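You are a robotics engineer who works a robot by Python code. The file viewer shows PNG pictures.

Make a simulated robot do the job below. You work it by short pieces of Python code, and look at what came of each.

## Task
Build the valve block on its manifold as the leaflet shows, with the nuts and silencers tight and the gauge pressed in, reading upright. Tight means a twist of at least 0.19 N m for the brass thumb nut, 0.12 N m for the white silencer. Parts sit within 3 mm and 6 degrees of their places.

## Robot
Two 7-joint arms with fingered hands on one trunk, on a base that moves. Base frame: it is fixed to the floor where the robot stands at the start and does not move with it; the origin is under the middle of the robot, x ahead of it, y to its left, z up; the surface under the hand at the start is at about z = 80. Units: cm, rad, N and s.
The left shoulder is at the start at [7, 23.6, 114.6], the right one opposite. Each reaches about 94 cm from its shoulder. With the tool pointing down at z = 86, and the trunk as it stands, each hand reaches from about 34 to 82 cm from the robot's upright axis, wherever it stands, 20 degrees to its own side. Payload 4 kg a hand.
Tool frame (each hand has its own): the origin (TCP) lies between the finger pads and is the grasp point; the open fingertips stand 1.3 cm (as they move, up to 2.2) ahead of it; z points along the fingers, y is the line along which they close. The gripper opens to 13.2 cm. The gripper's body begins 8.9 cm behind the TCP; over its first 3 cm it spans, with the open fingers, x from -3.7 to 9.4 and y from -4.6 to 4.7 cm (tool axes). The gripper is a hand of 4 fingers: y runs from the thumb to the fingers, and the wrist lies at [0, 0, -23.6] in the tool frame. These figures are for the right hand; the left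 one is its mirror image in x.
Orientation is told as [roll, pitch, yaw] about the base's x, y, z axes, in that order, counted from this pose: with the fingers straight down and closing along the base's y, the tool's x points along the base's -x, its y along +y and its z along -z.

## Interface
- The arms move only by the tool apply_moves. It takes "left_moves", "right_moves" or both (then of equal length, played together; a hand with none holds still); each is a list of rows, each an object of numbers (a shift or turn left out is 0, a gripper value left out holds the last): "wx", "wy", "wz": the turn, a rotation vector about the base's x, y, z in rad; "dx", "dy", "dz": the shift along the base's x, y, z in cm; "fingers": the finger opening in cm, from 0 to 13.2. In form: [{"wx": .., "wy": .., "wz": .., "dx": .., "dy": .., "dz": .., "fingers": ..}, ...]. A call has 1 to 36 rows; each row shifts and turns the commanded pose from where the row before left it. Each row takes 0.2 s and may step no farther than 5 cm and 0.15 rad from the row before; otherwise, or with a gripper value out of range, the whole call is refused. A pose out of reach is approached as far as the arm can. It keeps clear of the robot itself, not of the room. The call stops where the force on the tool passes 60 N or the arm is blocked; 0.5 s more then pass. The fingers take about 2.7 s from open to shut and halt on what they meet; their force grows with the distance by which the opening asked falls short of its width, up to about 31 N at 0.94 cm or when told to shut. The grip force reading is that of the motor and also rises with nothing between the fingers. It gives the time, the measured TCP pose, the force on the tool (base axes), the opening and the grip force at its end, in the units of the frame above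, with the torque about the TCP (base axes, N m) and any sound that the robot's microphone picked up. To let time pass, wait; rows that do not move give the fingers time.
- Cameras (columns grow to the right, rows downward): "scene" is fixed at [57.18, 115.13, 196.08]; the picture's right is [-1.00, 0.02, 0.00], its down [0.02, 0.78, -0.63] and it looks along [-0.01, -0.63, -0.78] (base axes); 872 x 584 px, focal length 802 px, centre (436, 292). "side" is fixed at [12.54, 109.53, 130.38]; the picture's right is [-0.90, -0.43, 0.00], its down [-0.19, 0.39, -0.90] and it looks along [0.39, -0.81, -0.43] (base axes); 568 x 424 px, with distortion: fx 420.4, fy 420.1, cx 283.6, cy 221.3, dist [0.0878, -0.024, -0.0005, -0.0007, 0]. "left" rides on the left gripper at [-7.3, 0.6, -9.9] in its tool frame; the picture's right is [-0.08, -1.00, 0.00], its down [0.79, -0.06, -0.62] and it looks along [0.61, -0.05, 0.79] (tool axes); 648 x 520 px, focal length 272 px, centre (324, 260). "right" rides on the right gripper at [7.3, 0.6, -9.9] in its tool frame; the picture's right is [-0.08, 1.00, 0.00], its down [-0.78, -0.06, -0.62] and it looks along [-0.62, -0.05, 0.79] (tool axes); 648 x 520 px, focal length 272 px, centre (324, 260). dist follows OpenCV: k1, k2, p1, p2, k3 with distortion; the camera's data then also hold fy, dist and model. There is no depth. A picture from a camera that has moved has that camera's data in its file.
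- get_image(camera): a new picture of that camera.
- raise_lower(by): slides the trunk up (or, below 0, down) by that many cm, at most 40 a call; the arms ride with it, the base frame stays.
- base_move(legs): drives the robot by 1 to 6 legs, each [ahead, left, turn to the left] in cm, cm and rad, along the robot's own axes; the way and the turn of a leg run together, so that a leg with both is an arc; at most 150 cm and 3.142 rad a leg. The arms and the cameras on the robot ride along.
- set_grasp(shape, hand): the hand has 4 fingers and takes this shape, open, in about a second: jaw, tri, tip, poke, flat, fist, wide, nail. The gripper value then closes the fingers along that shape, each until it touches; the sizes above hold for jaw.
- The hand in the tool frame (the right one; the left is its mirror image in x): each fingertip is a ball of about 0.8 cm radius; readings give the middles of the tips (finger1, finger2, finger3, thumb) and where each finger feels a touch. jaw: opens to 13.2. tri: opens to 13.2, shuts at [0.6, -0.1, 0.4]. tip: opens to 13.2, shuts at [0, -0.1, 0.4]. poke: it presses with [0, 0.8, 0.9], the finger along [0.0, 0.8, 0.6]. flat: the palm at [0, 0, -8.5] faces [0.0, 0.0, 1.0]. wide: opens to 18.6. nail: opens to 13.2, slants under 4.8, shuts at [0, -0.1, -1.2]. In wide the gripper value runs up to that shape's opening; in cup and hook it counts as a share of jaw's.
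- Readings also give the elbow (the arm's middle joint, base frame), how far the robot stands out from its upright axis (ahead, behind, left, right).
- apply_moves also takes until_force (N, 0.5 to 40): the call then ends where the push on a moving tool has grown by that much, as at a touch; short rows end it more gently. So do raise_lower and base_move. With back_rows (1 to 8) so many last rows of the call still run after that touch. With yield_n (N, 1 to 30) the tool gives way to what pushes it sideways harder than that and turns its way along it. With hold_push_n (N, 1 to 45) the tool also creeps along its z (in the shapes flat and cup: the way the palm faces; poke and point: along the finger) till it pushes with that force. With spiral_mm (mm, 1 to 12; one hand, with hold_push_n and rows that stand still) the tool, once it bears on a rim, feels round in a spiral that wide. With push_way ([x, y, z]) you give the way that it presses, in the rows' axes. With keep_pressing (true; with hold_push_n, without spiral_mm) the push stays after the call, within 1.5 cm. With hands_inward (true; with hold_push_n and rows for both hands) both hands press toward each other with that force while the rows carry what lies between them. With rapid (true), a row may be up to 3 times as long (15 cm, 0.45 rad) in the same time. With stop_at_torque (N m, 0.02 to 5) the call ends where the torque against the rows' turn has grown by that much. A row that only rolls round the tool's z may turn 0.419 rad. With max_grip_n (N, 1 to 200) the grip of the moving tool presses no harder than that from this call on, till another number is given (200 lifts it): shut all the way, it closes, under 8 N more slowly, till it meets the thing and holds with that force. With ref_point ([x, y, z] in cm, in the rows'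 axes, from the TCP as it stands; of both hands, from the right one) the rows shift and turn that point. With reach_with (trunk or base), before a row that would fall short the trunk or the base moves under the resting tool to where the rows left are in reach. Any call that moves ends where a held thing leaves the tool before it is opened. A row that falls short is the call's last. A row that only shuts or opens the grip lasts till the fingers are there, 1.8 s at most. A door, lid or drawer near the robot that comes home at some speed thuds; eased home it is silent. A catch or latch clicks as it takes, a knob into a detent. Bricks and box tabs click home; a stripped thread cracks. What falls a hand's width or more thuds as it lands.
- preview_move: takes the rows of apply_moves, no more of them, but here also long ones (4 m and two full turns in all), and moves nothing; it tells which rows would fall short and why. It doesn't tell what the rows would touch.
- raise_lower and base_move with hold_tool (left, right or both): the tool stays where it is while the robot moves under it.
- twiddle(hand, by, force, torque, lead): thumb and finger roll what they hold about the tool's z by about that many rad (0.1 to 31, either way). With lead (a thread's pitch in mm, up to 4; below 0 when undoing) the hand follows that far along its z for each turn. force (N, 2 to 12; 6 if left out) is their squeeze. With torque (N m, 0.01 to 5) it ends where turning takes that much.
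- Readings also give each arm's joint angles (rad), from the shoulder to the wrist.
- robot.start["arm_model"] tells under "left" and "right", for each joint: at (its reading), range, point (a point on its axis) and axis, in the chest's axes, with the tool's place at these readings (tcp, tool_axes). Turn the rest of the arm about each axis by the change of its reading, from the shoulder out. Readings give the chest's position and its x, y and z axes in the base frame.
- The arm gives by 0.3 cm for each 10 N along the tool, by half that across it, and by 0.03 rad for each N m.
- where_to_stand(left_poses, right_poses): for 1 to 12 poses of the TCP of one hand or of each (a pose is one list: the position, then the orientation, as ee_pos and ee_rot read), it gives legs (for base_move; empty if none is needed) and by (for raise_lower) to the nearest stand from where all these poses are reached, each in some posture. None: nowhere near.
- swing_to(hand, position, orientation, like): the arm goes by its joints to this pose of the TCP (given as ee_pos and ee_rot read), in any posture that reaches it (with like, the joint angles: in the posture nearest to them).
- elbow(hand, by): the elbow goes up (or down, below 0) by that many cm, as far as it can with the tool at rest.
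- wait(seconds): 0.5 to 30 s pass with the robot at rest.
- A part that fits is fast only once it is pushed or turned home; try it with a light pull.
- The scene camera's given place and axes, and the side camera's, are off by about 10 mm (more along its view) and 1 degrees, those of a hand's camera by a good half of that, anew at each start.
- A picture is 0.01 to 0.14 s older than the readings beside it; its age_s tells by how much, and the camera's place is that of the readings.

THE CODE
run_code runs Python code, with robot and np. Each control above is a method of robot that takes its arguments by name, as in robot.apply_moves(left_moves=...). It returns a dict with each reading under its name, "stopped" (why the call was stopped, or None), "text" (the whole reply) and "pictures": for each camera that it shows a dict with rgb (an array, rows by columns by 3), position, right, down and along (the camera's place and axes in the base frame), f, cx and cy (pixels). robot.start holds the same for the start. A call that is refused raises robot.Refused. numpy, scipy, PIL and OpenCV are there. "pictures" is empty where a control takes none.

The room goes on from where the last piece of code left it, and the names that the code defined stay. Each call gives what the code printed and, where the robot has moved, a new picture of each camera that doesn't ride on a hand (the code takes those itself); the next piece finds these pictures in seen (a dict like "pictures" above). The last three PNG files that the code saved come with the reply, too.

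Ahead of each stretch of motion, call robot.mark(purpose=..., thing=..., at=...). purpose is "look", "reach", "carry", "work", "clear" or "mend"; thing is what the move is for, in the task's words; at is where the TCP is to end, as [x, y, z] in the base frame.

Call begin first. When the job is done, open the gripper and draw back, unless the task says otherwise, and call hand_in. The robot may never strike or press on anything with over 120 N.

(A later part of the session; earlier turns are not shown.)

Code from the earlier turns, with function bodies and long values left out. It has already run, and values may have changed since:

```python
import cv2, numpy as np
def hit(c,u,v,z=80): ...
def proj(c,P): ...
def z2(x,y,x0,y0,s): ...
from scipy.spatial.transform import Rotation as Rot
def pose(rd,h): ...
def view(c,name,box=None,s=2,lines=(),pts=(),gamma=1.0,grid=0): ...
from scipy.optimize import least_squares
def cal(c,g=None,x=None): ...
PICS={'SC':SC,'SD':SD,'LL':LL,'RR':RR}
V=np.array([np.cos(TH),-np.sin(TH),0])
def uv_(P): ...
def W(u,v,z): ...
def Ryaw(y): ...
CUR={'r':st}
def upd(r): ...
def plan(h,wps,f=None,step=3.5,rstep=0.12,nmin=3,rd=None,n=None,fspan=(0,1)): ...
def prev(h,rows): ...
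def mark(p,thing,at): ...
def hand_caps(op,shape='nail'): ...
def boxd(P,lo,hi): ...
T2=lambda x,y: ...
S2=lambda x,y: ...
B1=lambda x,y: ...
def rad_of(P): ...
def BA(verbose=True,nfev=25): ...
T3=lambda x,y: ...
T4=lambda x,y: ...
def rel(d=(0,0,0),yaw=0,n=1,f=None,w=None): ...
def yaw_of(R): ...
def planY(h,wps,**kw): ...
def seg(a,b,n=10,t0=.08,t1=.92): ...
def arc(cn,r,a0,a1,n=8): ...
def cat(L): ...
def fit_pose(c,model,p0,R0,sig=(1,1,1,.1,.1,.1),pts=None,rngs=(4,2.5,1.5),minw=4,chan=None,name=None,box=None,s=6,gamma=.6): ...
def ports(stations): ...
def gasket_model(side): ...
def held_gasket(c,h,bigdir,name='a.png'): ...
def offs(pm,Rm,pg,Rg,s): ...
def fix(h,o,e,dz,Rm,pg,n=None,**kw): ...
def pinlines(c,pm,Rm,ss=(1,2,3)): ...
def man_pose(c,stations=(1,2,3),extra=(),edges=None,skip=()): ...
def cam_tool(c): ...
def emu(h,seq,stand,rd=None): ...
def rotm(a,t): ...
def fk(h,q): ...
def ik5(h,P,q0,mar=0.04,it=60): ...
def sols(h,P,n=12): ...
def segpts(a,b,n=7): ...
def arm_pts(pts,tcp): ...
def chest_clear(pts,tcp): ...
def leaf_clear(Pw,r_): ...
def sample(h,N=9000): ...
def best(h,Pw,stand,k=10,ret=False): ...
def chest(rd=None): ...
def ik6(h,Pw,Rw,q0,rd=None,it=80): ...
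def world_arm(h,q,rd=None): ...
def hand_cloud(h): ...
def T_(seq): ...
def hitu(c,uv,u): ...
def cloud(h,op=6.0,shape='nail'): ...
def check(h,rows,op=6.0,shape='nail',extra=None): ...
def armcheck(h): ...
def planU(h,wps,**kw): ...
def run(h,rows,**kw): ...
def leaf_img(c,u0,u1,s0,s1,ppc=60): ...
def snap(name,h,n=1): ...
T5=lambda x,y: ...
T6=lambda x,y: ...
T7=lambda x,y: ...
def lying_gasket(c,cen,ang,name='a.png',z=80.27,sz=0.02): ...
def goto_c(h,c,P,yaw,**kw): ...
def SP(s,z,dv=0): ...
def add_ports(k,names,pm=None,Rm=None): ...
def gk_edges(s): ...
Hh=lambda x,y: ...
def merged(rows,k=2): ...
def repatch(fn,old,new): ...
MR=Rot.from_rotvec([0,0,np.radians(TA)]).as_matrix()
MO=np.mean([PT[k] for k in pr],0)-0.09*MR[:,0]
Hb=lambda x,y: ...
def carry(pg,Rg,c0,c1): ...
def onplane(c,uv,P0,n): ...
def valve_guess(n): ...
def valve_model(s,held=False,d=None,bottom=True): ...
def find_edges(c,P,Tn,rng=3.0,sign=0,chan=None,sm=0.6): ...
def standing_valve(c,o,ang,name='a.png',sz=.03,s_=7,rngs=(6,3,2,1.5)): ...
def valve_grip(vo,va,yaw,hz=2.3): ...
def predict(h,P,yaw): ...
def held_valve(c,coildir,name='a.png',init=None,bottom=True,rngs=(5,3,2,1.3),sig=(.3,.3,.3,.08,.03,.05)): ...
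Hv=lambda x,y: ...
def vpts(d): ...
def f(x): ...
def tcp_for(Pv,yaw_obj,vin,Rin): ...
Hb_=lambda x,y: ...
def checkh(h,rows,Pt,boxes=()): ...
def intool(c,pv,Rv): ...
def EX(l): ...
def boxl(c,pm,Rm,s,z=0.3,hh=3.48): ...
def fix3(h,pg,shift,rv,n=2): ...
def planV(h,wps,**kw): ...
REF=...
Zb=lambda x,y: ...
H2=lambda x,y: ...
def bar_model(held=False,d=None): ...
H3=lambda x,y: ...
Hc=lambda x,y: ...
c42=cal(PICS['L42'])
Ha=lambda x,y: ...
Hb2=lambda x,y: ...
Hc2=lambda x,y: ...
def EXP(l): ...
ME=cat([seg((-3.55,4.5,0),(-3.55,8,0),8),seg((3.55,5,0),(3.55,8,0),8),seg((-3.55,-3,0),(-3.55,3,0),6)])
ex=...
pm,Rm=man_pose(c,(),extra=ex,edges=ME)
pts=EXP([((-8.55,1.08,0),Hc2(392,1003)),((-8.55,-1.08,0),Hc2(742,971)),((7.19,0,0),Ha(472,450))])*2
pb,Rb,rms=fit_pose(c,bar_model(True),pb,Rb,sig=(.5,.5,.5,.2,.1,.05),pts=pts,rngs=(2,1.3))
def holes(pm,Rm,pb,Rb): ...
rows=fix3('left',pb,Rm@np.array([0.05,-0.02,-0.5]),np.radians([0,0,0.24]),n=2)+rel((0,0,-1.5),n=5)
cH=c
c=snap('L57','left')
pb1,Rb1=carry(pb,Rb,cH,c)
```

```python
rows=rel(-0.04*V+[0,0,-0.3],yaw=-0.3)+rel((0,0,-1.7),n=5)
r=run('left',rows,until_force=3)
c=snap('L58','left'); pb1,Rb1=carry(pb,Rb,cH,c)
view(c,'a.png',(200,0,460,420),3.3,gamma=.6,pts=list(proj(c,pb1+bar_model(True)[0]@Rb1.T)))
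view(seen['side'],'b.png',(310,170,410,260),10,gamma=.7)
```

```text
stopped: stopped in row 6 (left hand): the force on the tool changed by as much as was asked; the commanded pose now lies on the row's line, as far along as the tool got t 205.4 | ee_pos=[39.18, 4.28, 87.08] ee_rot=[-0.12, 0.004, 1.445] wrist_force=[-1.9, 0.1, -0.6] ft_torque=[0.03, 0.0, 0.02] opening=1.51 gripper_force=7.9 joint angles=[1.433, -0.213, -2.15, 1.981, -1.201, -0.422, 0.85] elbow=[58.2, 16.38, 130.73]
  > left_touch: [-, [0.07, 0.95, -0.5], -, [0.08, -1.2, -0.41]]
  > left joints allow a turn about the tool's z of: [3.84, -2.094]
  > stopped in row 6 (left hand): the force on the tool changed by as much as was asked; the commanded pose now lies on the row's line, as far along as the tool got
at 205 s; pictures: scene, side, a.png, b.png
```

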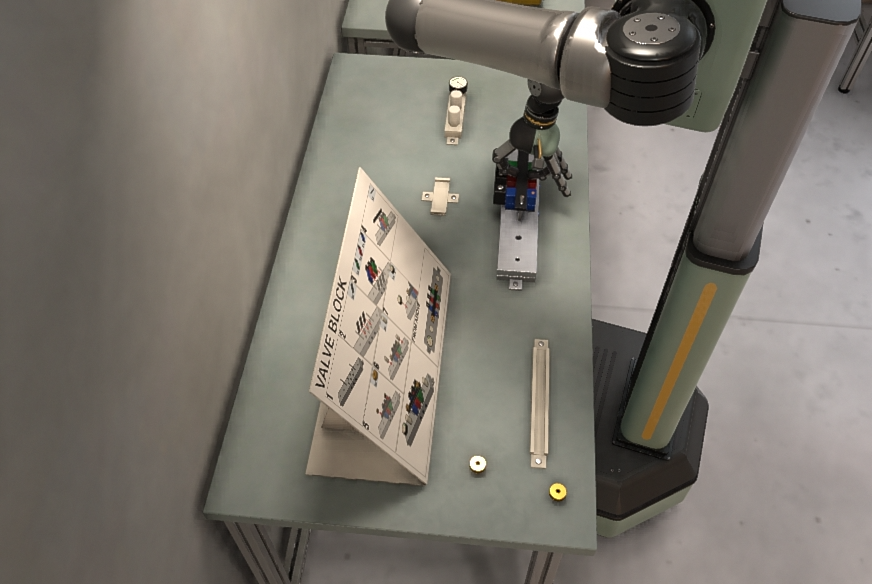

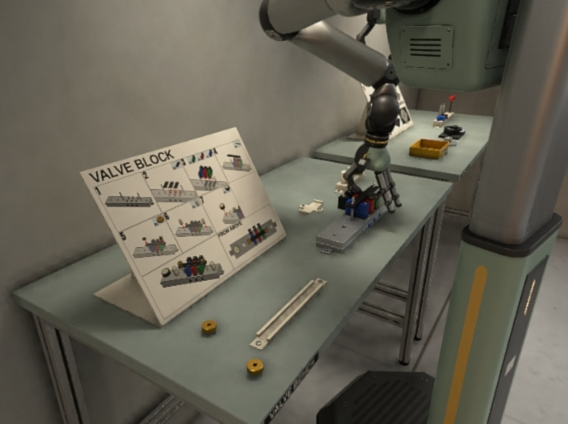

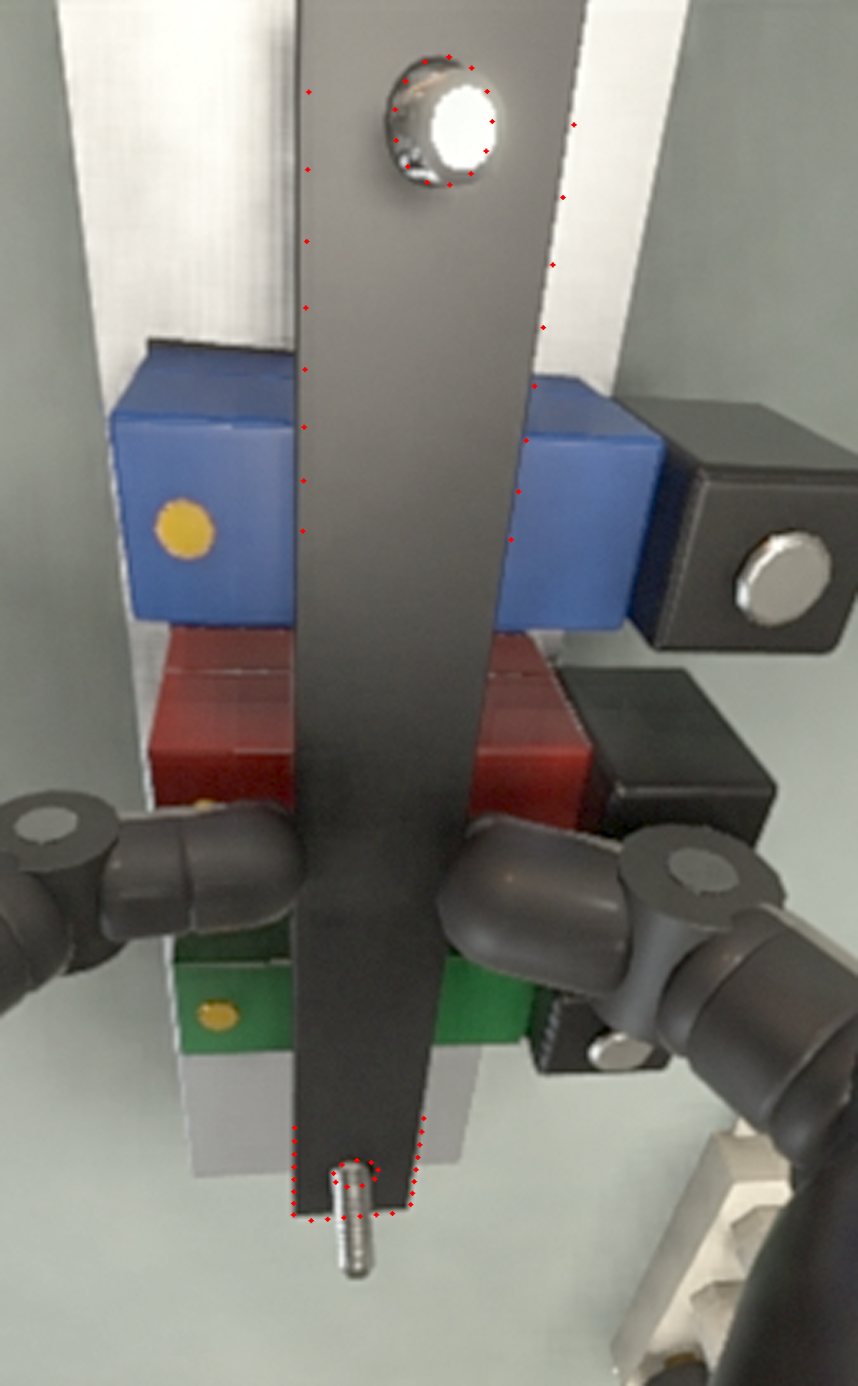

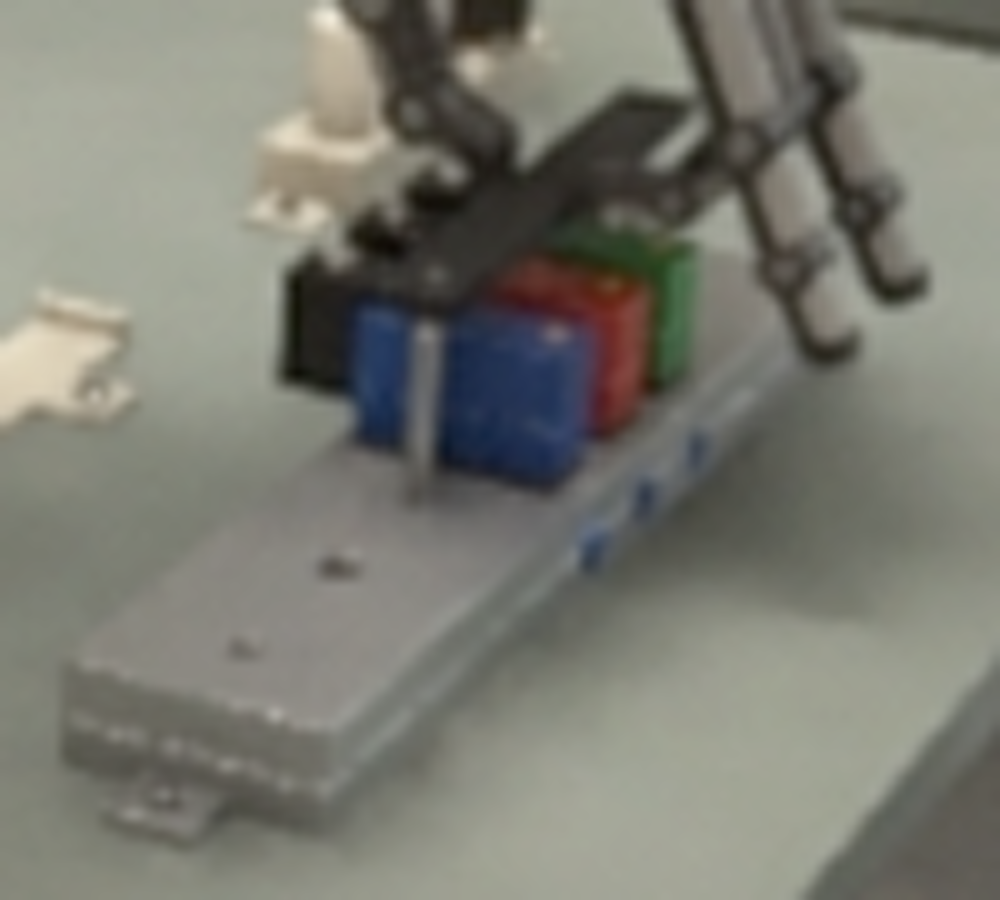

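```python
p,R=pose(CUR['r'],'left')
mark('clear','bar',list(p+[0,0,5.5]))
r=run('left',rel(f=2.9))
r=run('left',planV('left',[(p+[0,0,1.5],83),(p+2.0*V+[0,0,5.5],83)],step=2.5)); 
cA=snap('L59','left'); view(cA,'a.png',(170,0,480,380),3.5,gamma=.7)
r=robot.set_grasp(shape='tip',hand='left'); upd(r)
NA=np.array([50.95,61.2,81.45]); NB=np.array([38.95,66.15,81.45])
print([(k,round(yaw_of(pose(PICS[k]['rd'],'left')[1]))) for k in('L3','L8')])
wps=[(W(28,44,92.5),83),(W(45,45.5,89),83),(np.array([NA[0],NA[1],87]),83)]
rows=planV('left',wps,f=4.6,step=3.8); check('left',rows,8,'tip'); t=prev('left',rows)
```

```text
stopped: None t 207.0 | ee_pos=[39.16, 4.32, 87.08] ee_rot=[-0.12, 0.006, 1.445] wrist_force=[0.0, 0.0, 0.3] ft_torque=[0.02, 0.02, -0.01] opening=2.98 gripper_force=0.0 joint angles=[1.431, -0.213, -2.15, 1.983, -1.203, -0.426, 0.852] elbow=[58.2, 16.38, 130.73]
  > left joints allow a turn about the tool's z of: [3.84, -2.094]
stopped: None t 208.4 | ee_pos=[41.47, 3.94, 92.62] ee_rot=[-0.006, -0.002, 1.451] wrist_force=[0.3, -0.7, 0.3] ft_torque=[0.01, 0.02, -0.02] opening=2.97 gripper_force=0.0 joint angles=[1.545, -0.061, -2.011, 2.054, -1.196, -0.23, 0.747] elbow=[61.25, 20.7, 134.99]
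  > left joints allow a turn about the tool's z of: [3.84, -2.269]
[('L3', 160), ('L8', 83)]
clear {'leaf': (3.6, 12), 'wall': (33.7, 10), 'stud': (1.9, 3), 'man': (8.0, 7)}
18 rows: every row is in reach
left fingertips at the last pose, as now bent (base frame): [[40.9, 64.7, 88.2], [43.5, 62.1, 86.5], [40.3, 60.2, 88.2], [58.0, 60.3, 86.6]]
at 209 s; pictures: scene, side, a.png
```

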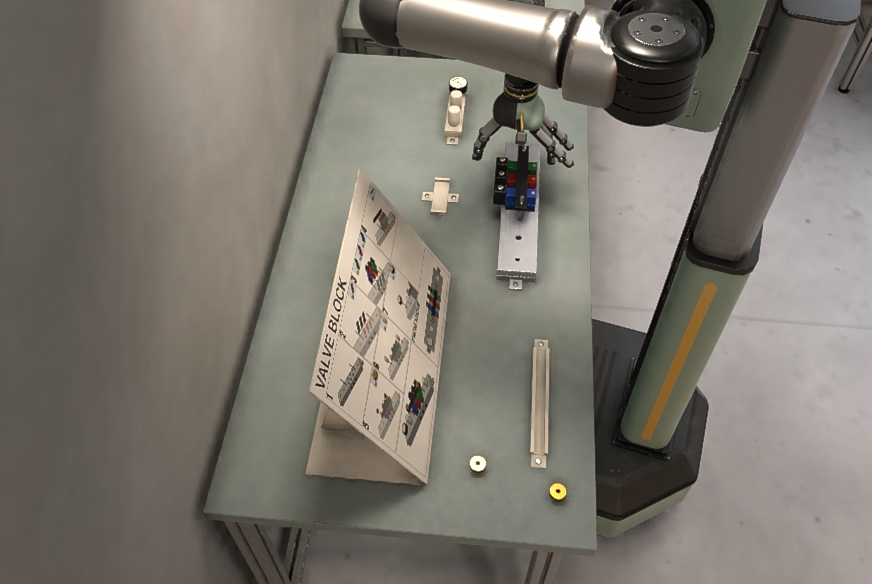

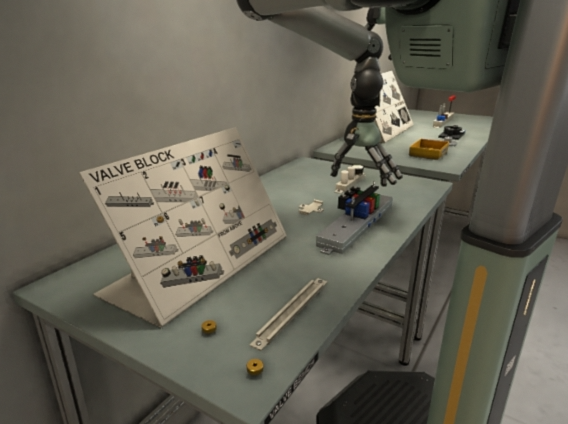

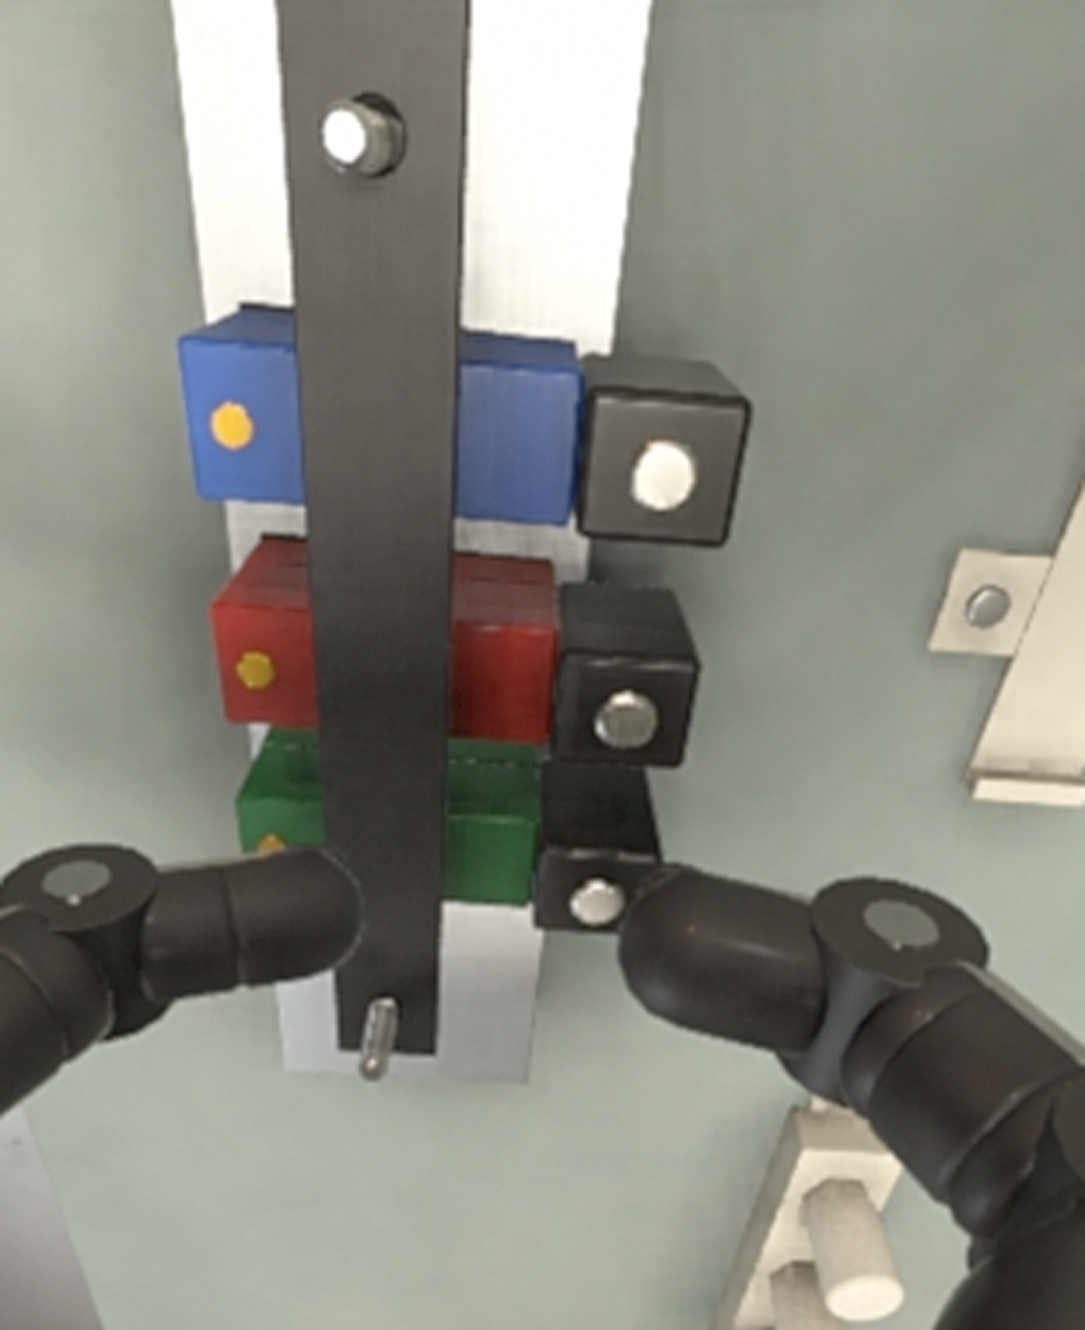

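```python
wps=[(W(28,44,93),83),(W(45,45.2,89),78),(np.array([NA[0],NA[1],86.5]),35)]
rows=planV('left',wps,f=4.6,step=3.8); o_=check('left',rows,8,'tip'); t=prev('left',rows)
if t.startswith('every row') and o_['leaf'][0]>2:
    mark('reach','brass thumb nut',[NA[0],NA[1],81.5])
    r=run('left',rows); armcheck('left')
    c=snap('L60','left'); view(c,'a.png',s=2,gamma=.7,pts=[proj(c,NA)])
    q=proj(c,NA); view(c,'b.png',(q[0]-45,q[1]-40,q[0]+45,q[1]+35),12,gamma=.7)
```

```text
clear {'leaf': (3.8, 11), 'wall': (34.0, 10), 'stud': (2.2, 3), 'man': (8.2, 1)}
18 rows: every row is in reach
left fingertips at the last pose, as now bent (base frame): [[46.7, 70.9, 87.7], [46.5, 67.2, 86.0], [43.0, 68.2, 87.7], [54.9, 55.2, 86.0]]
stopped: None t 214.0 | ee_pos=[50.77, 60.9, 86.37] ee_rot=[0.003, -0.001, 0.61] wrist_force=[-0.1, -0.7, -0.2] ft_torque=[-0.03, 0.02, 0.01] opening=4.64 gripper_force=0.0 joint angles=[1.216, 1.901, -2.086, 2.063, -0.745, -0.258, -2.155] elbow=[34.35, 71.72, 138.57]
  > left joints allow a turn about the tool's z of: [0.873, -5.411]
arm: leaf 17.4 wall 37.8 elbow [ 75.18  25.68 138.59] j5 [ 68.25  43.47 117.86]
at 214 s; pictures: scene, side, a.png, b.png
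```

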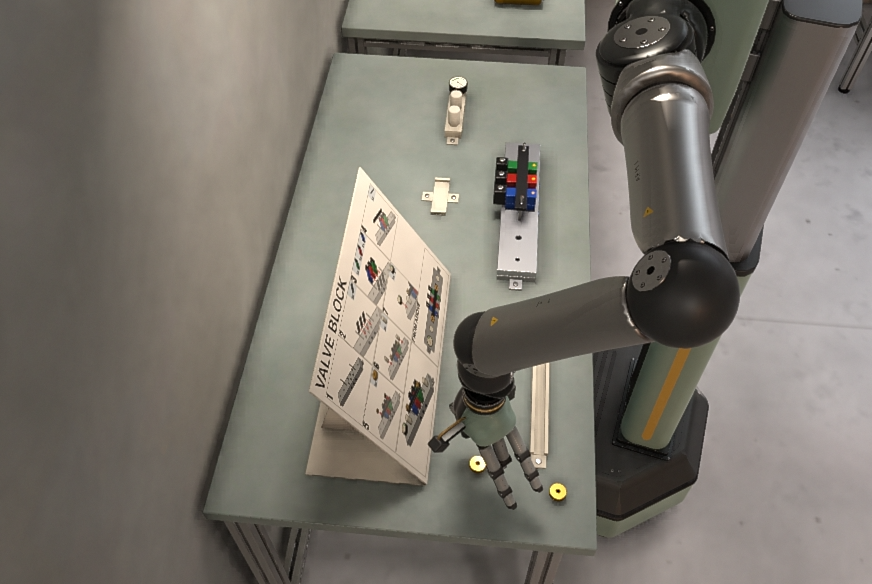

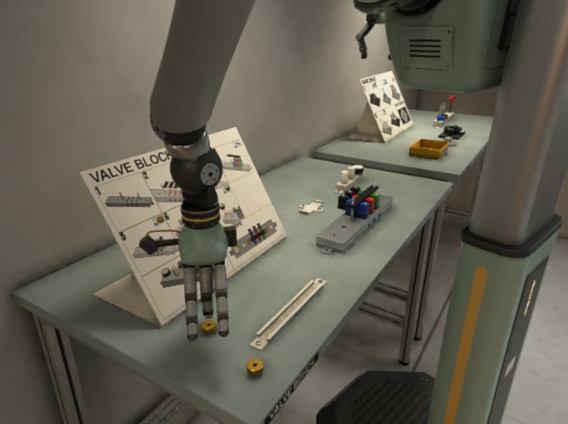

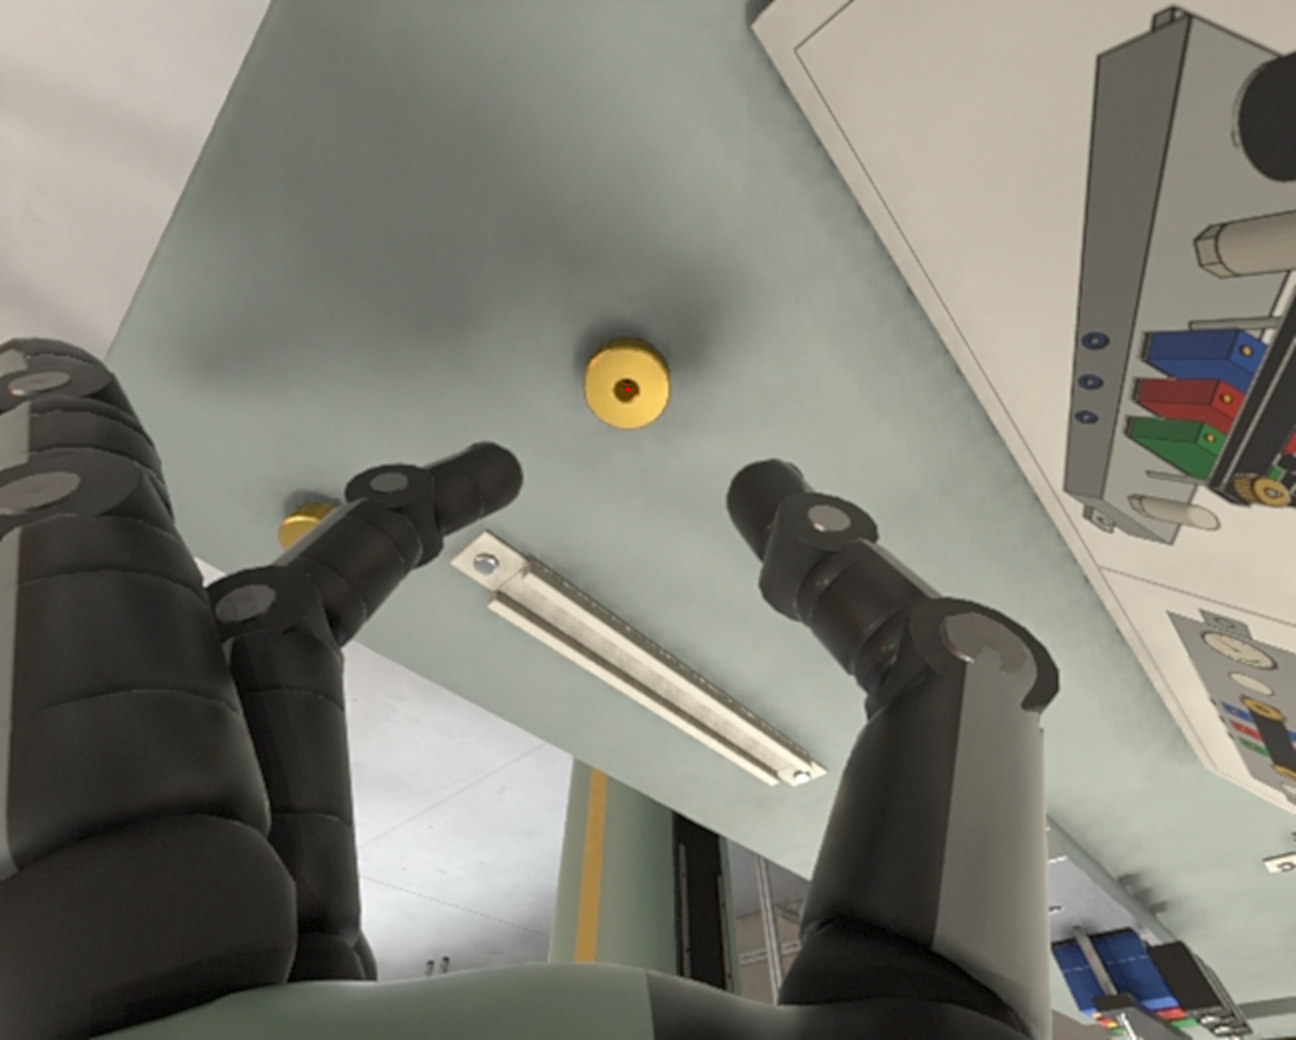

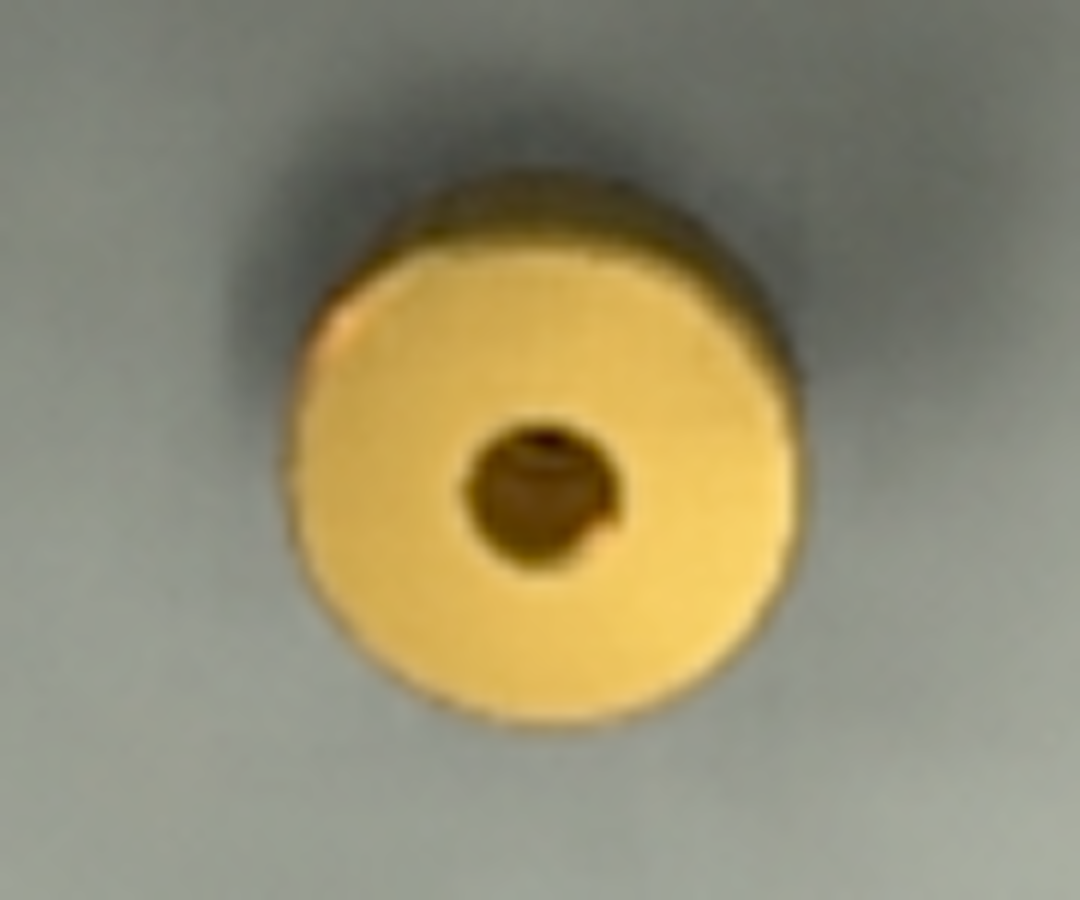

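```python
def fit_round(c,p0,rings,free,rngs=(3,2,1.3),name=None,half=45,s=12,sigz=.05,gamma=.7,pts=()):
    """rings: f(params)->list of (z,r,a0,a1,n), angles from the direction toward the camera"""
    x=np.r_[p0,free]; x0=x.copy(); d=c['position']-p0; a=np.degrees(np.arctan2(d[1],d[0]))
    def M(x): return cat([arc((x[0],x[1],x[2]+z),r_,a+a0,a+a1,n) for z,r_,a0,a1,n in rings(x[3:])])
    for rng in rngs:
        P,T=M(x); e,n,w=find_edges(c,P,T,rng); ok=w>4
        f=lambda y:np.r_[(((proj(c,M(y)[0])-e)*n).sum(1))[ok]/.4,(y[2]-x0[2])/sigz,(y[3:]-x0[3:])/.3]
        x=least_squares(f,x,loss='soft_l1').x
    q=proj(c,x[:3])
    if name: view(c,name,(q[0]-half,q[1]-half*.75,q[0]+half,q[1]+half),s,pts=list(proj(c,M(x)[0])),gamma=gamma)
    p,R=pose(c['rd'],c['g']); print('fit',x,'rms',round(np.sqrt(np.mean(f(x)**2)),2),'in tool',R.T@(x[:3]-p)); return x
nut_r=lambda q:[(q[1],q[0],85,275,16),(0,q[0],-55,55,8),(q[1],q[2],0,330,12)]
x=fit_round(c,np.array([NA[0],NA[1],80.08]),nut_r,[1.3,1.4,.38],name='b.png')
```

```text
fit [50.82 61.15 80.08  1.22  1.17  0.37] rms 0.62 in tool [-0.2  0.1  6.4]
at 214 s; pictures: b.png
```

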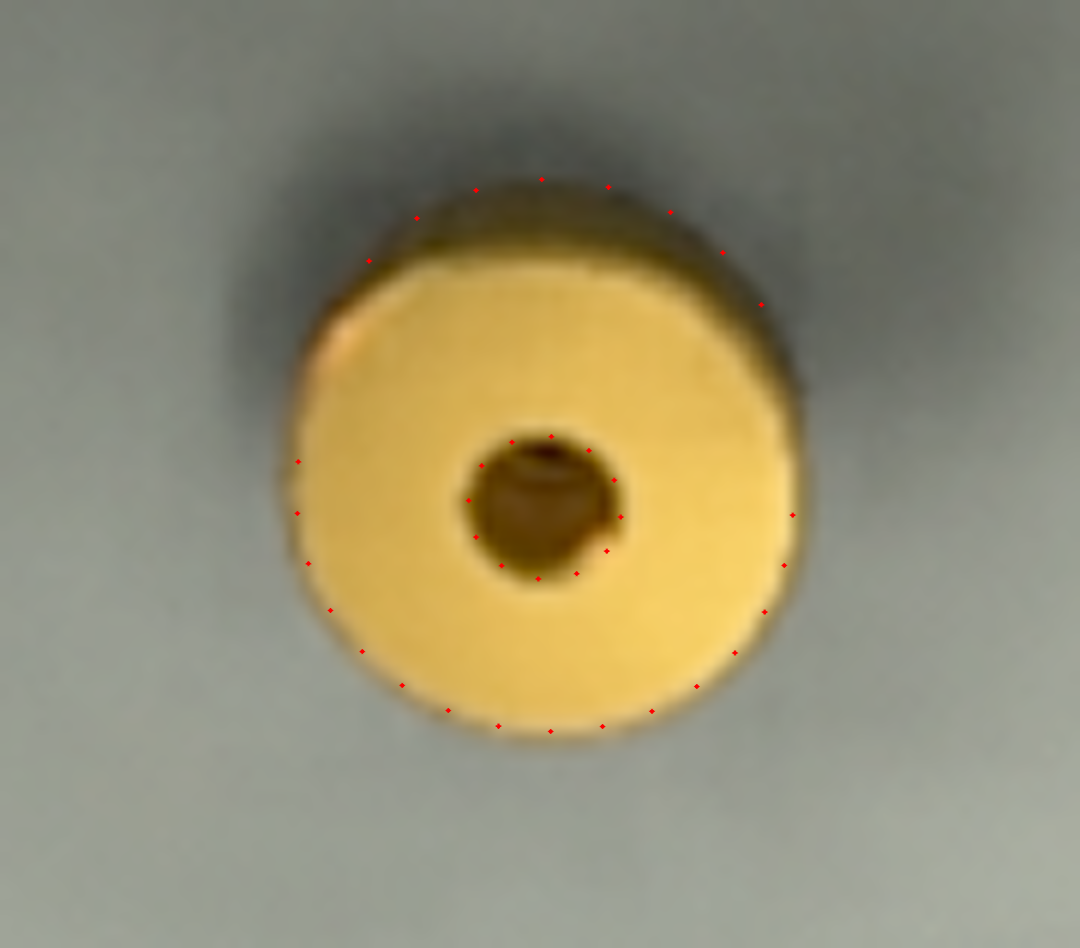

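```python
ya=35; Rt=Rot.from_rotvec(np.radians(1.0)*np.array([np.cos(np.radians(ya)),np.sin(np.radians(ya)),0])).as_matrix()@Ryaw(ya)
tg=np.array([x[0],x[1],82.0])+0.1*Ryaw(ya)[:,1]-0.03*Ryaw(ya)[:,0]
p1,_=pose(c['rd'],'left'); p2,_=pose(CUR['r'],'left'); pp=(2*p1+p2)/3
r=run('left',plan('left',[(p2+tg-pp,Rt)],f=3.9,step=2.2))
r=run('left',rel((0,0,-1.2),n=5),until_force=2.5); print(r['left_fingertips'])
c0=c; c=snap('L61','left')
x1=fit_round(c,x[:3],nut_r,x[3:],name='b.png',sigz=.3,half=60,s=9,rngs=(5,3,2,1.3))
```

```text
stopped: None t 215.4 | ee_pos=[50.92, 61.49, 82.0] ee_rot=[0.016, 0.005, 0.61] wrist_force=[0.2, -0.5, 0.4] ft_torque=[0.02, -0.01, 0.03] opening=3.94 gripper_force=0.1 joint angles=[1.176, 1.766, -2.197, 1.95, -0.588, -0.251, -2.147] elbow=[38.73, 71.25, 137.09]
  > left joints allow a turn about the tool's z of: [0.873, -5.236]
stopped: stopped in row 4 (left hand): the force on the tool changed by as much as was asked; the commanded pose now lies on the row's line, as far along as the tool got t 216.7 | ee_pos=[50.65, 61.57, 81.45] ee_rot=[0.016, 0.005, 0.61] wrist_force=[0.6, 0.1, 1.2] ft_torque=[0.02, -0.01, -0.02] opening=3.95 gripper_force=0.0 joint angles=[1.166, 1.751, -2.21, 1.937, -0.564, -0.25, -2.147] elbow=[39.34, 70.9, 136.95]
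  > left joints allow a turn about the tool's z of: [0.873, -5.236]
  > stopped in row 4 (left hand): the force on the tool changed by as much as was asked; the commanded pose now lies on the row's line, as far along as the tool got
[[-2.27, 9.75, -0.87], [-0.01, 2.68, 0.45], [2.29, 10.22, -1.21], [-0.04, -2.9, 0.31]]
fit [50.7  61.04 80.07  1.27  1.    0.38] rms 0.84 in tool [ 0.23 -0.37  1.38]
at 217 s; pictures: scene, side, b.png
```

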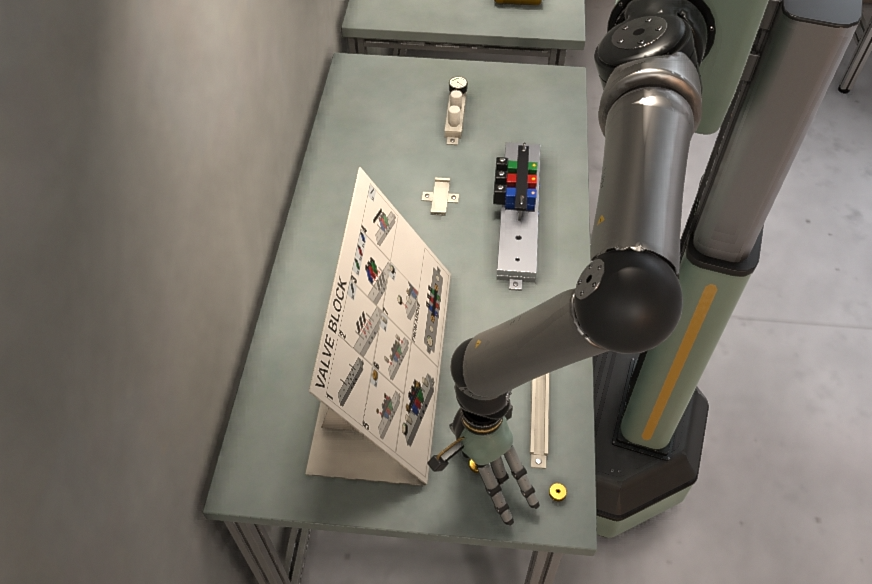

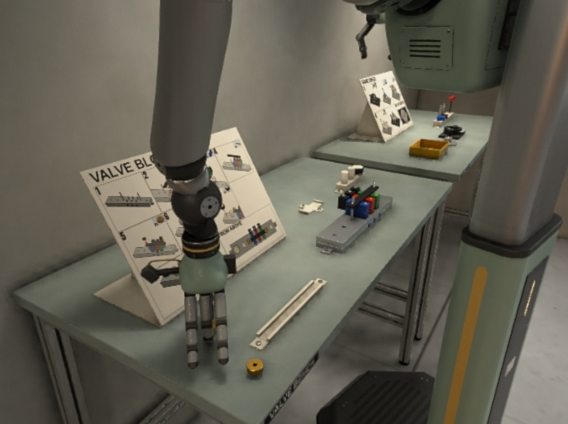

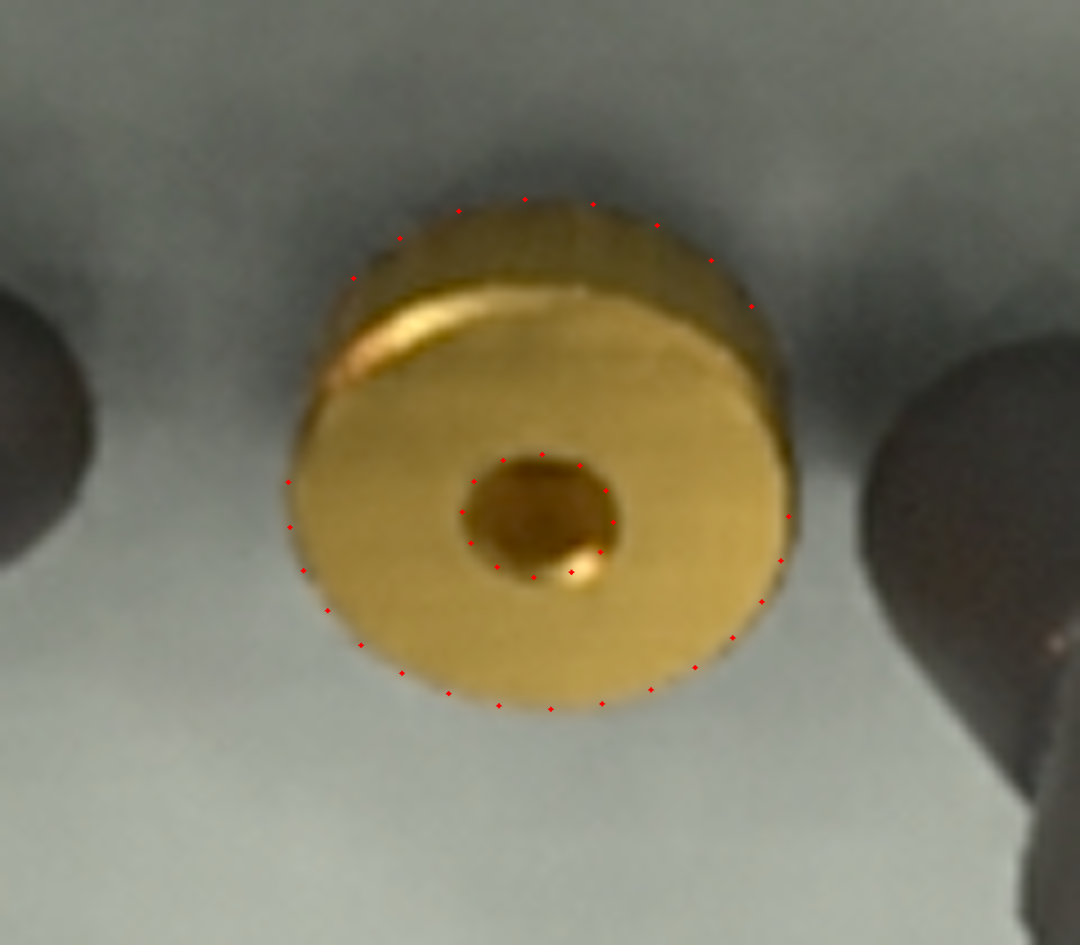

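```python
p,R=pose(c['rd'],'left'); d=R@np.array([0.17,-0.24,0]); d[2]=0
r=run('left',rel(d,f=1.2)+rel(n=4),max_grip_n=10,hold_push_n=3); print(r['left_fingertips'])
mark('carry','brass thumb nut',list(MO+MR@np.array([0,-7.19,7.6])))
r=run('left',rel((0,0,0.6))+rel((0,0,2.4),n=2)); print(r['left_fingertips'])
c=snap('L62','left'); p,R=pose(c['rd'],'left')
q=proj(c,p+R@np.array([0,-.1,.7])); view(c,'b.png',(q[0]-70,q[1]-45,q[0]+70,q[1]+50),9,gamma=.7)
```

```text
stopped: None t 218.1 | ee_pos=[50.77, 61.1, 81.43] ee_rot=[0.016, 0.003, 0.61] wrist_force=[0.5, -1.2, 1.9] ft_torque=[-0.04, -0.04, 0.02] opening=2.37 gripper_force=10.3 joint angles=[1.164, 1.744, -2.21, 1.939, -0.562, -0.253, -2.14] elbow=[39.5, 70.62, 136.57]
  > left_touch: [-, [0.0, 1.23, 0.36], -, [-0.03, -1.39, 0.5]]
  > left joints allow a turn about the tool's z of: [0.873, -5.236]
[[-2.29, 8.72, -0.14], [0.03, 1.66, 0.41], [2.29, 8.86, -0.24], [0.0, -2.0, 0.23]]
stopped: None t 219.2 | ee_pos=[50.69, 61.36, 84.23] ee_rot=[0.016, 0.005, 0.61] wrist_force=[-0.4, -0.6, -0.4] ft_torque=[0.02, -0.02, -0.04] opening=2.37 gripper_force=9.9 joint angles=[1.169, 1.829, -2.121, 2.004, -0.665, -0.255, -2.15] elbow=[36.81, 71.13, 137.99]
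  > left_touch: [-, [-0.03, 1.15, 0.45], -, [-0.15, -1.23, 0.29]]
  > left joints allow a turn about the tool's z of: [0.873, -5.411]
[[-2.27, 7.78, 0.5], [0.03, 1.66, 0.41], [2.26, 7.91, 0.3], [0.0, -2.0, 0.23]]
at 219 s; pictures: scene, side, b.png
```

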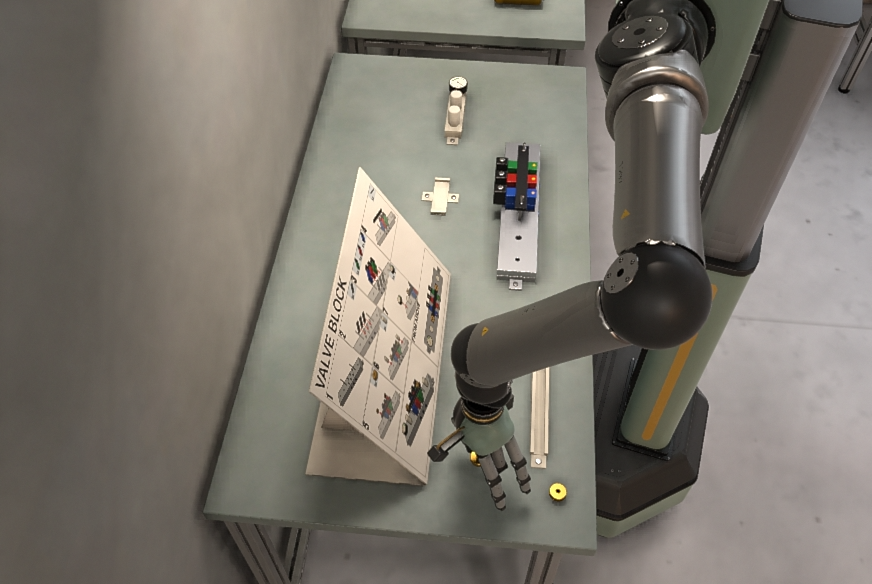

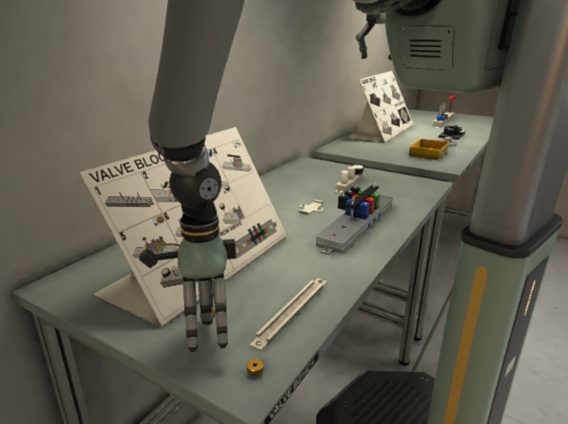

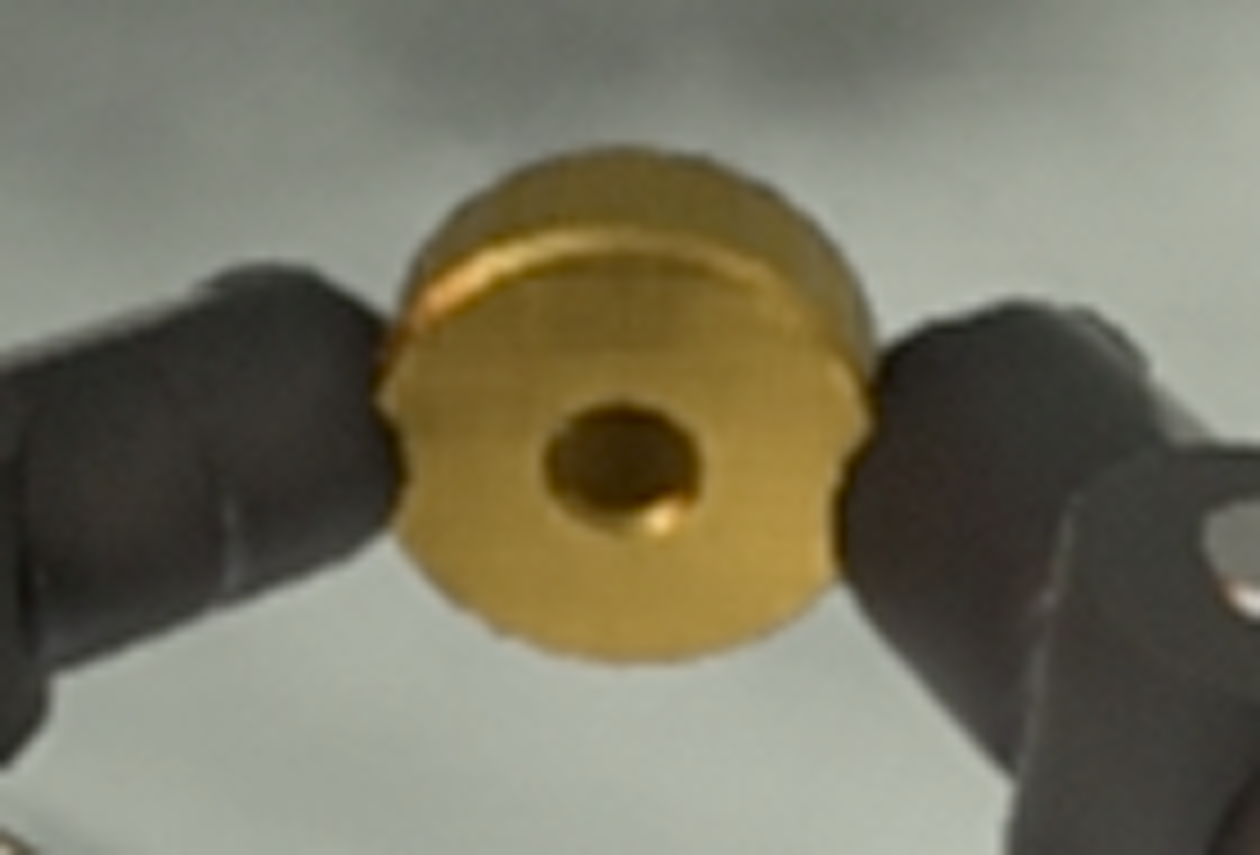

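```python
def held_nut(c,zt=1.35,name='b.png'):
    p,R=pose(c['rd'],c['g']); p0=p+R@np.array([0,-.1,zt])
    rings=lambda q:[(q[1],q[0],130,230,10),(0,q[0],-55,55,10),(q[1]+.1,q[2],-100,100,8)]
    return fit_round(c,p0,rings,[1.27,1.0,.4],name=name,sigz=.03,half=60,s=9,rngs=(5,3,2,1.3))
xn=held_nut(c); cH=c; p,R=pose(c['rd'],'left'); nin=R.T@(xn[:3]-p)+np.array([0,0,.1]); print('nut bottom centre in tool',nin)
ya=83; Rt=Rot.from_rotvec(np.radians(1.0)*np.array([np.cos(np.radians(ya)),np.sin(np.radians(ya)),0])).as_matrix()@Ryaw(ya)
MOL=MO+MR@np.array([0.03,-0.14,0.04])
Pt_=MOL+MR@np.array([0,-7.19,7.9])-Rt@nin; print(Pt_,uv_(Pt_))
wps=[(W(58,45,88),55),(W(45,45.2,89),78),(W(28,44,93),83),(W(10,40,94.5),83),(Pt_,83)]
rows=planU('left',wps,step=3.6); o_=check('left',rows,2.4,'tip'); t=prev('left',rows)
if t.startswith('every row') and o_['leaf'][0]>2:
    r=run('left',rows)
    c=snap('L63','left'); view(c,'a.png',(170,0,480,380),3.5,gamma=.7)
```

```text
fit [50.7  61.27 82.91  1.34  0.83  0.41] rms 0.39 in tool [ 0.19 -0.07  1.35]
nut bottom centre in tool [ 0.19 -0.07  1.45]
[38.35 -2.71 92.37] [ 1.82 38.4  92.37]
clear {'leaf': (6.0, 5), 'wall': (35.0, 2), 'stud': (2.1, 21), 'man': (7.9, 21)}
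21 rows: every row is in reach
left fingertips at the last pose, as now bent (base frame): [[30.9, 0.4, 92.2], [36.7, -2.6, 92.1], [30.3, -4.1, 92.3], [40.3, -3.0, 92.1]]
stopped: None t 224.6 | ee_pos=[38.53, -2.78, 92.34] ee_rot=[0.018, 0.005, 1.451] wrist_force=[-0.8, 0.7, -0.8] ft_torque=[0.02, 0.0, -0.02] opening=2.37 gripper_force=10.0 joint angles=[1.511, -0.227, -1.967, 1.843, -1.199, -0.15, 0.719] elbow=[58.14, 15.22, 133.95]
  > left_touch: [-, [-0.06, 1.26, 0.37], -, [-0.16, -1.17, 0.31]]
  > left joints allow a turn about the tool's z of: [2.443, -2.269]
at 225 s; pictures: scene, side, b.png, a.png
```

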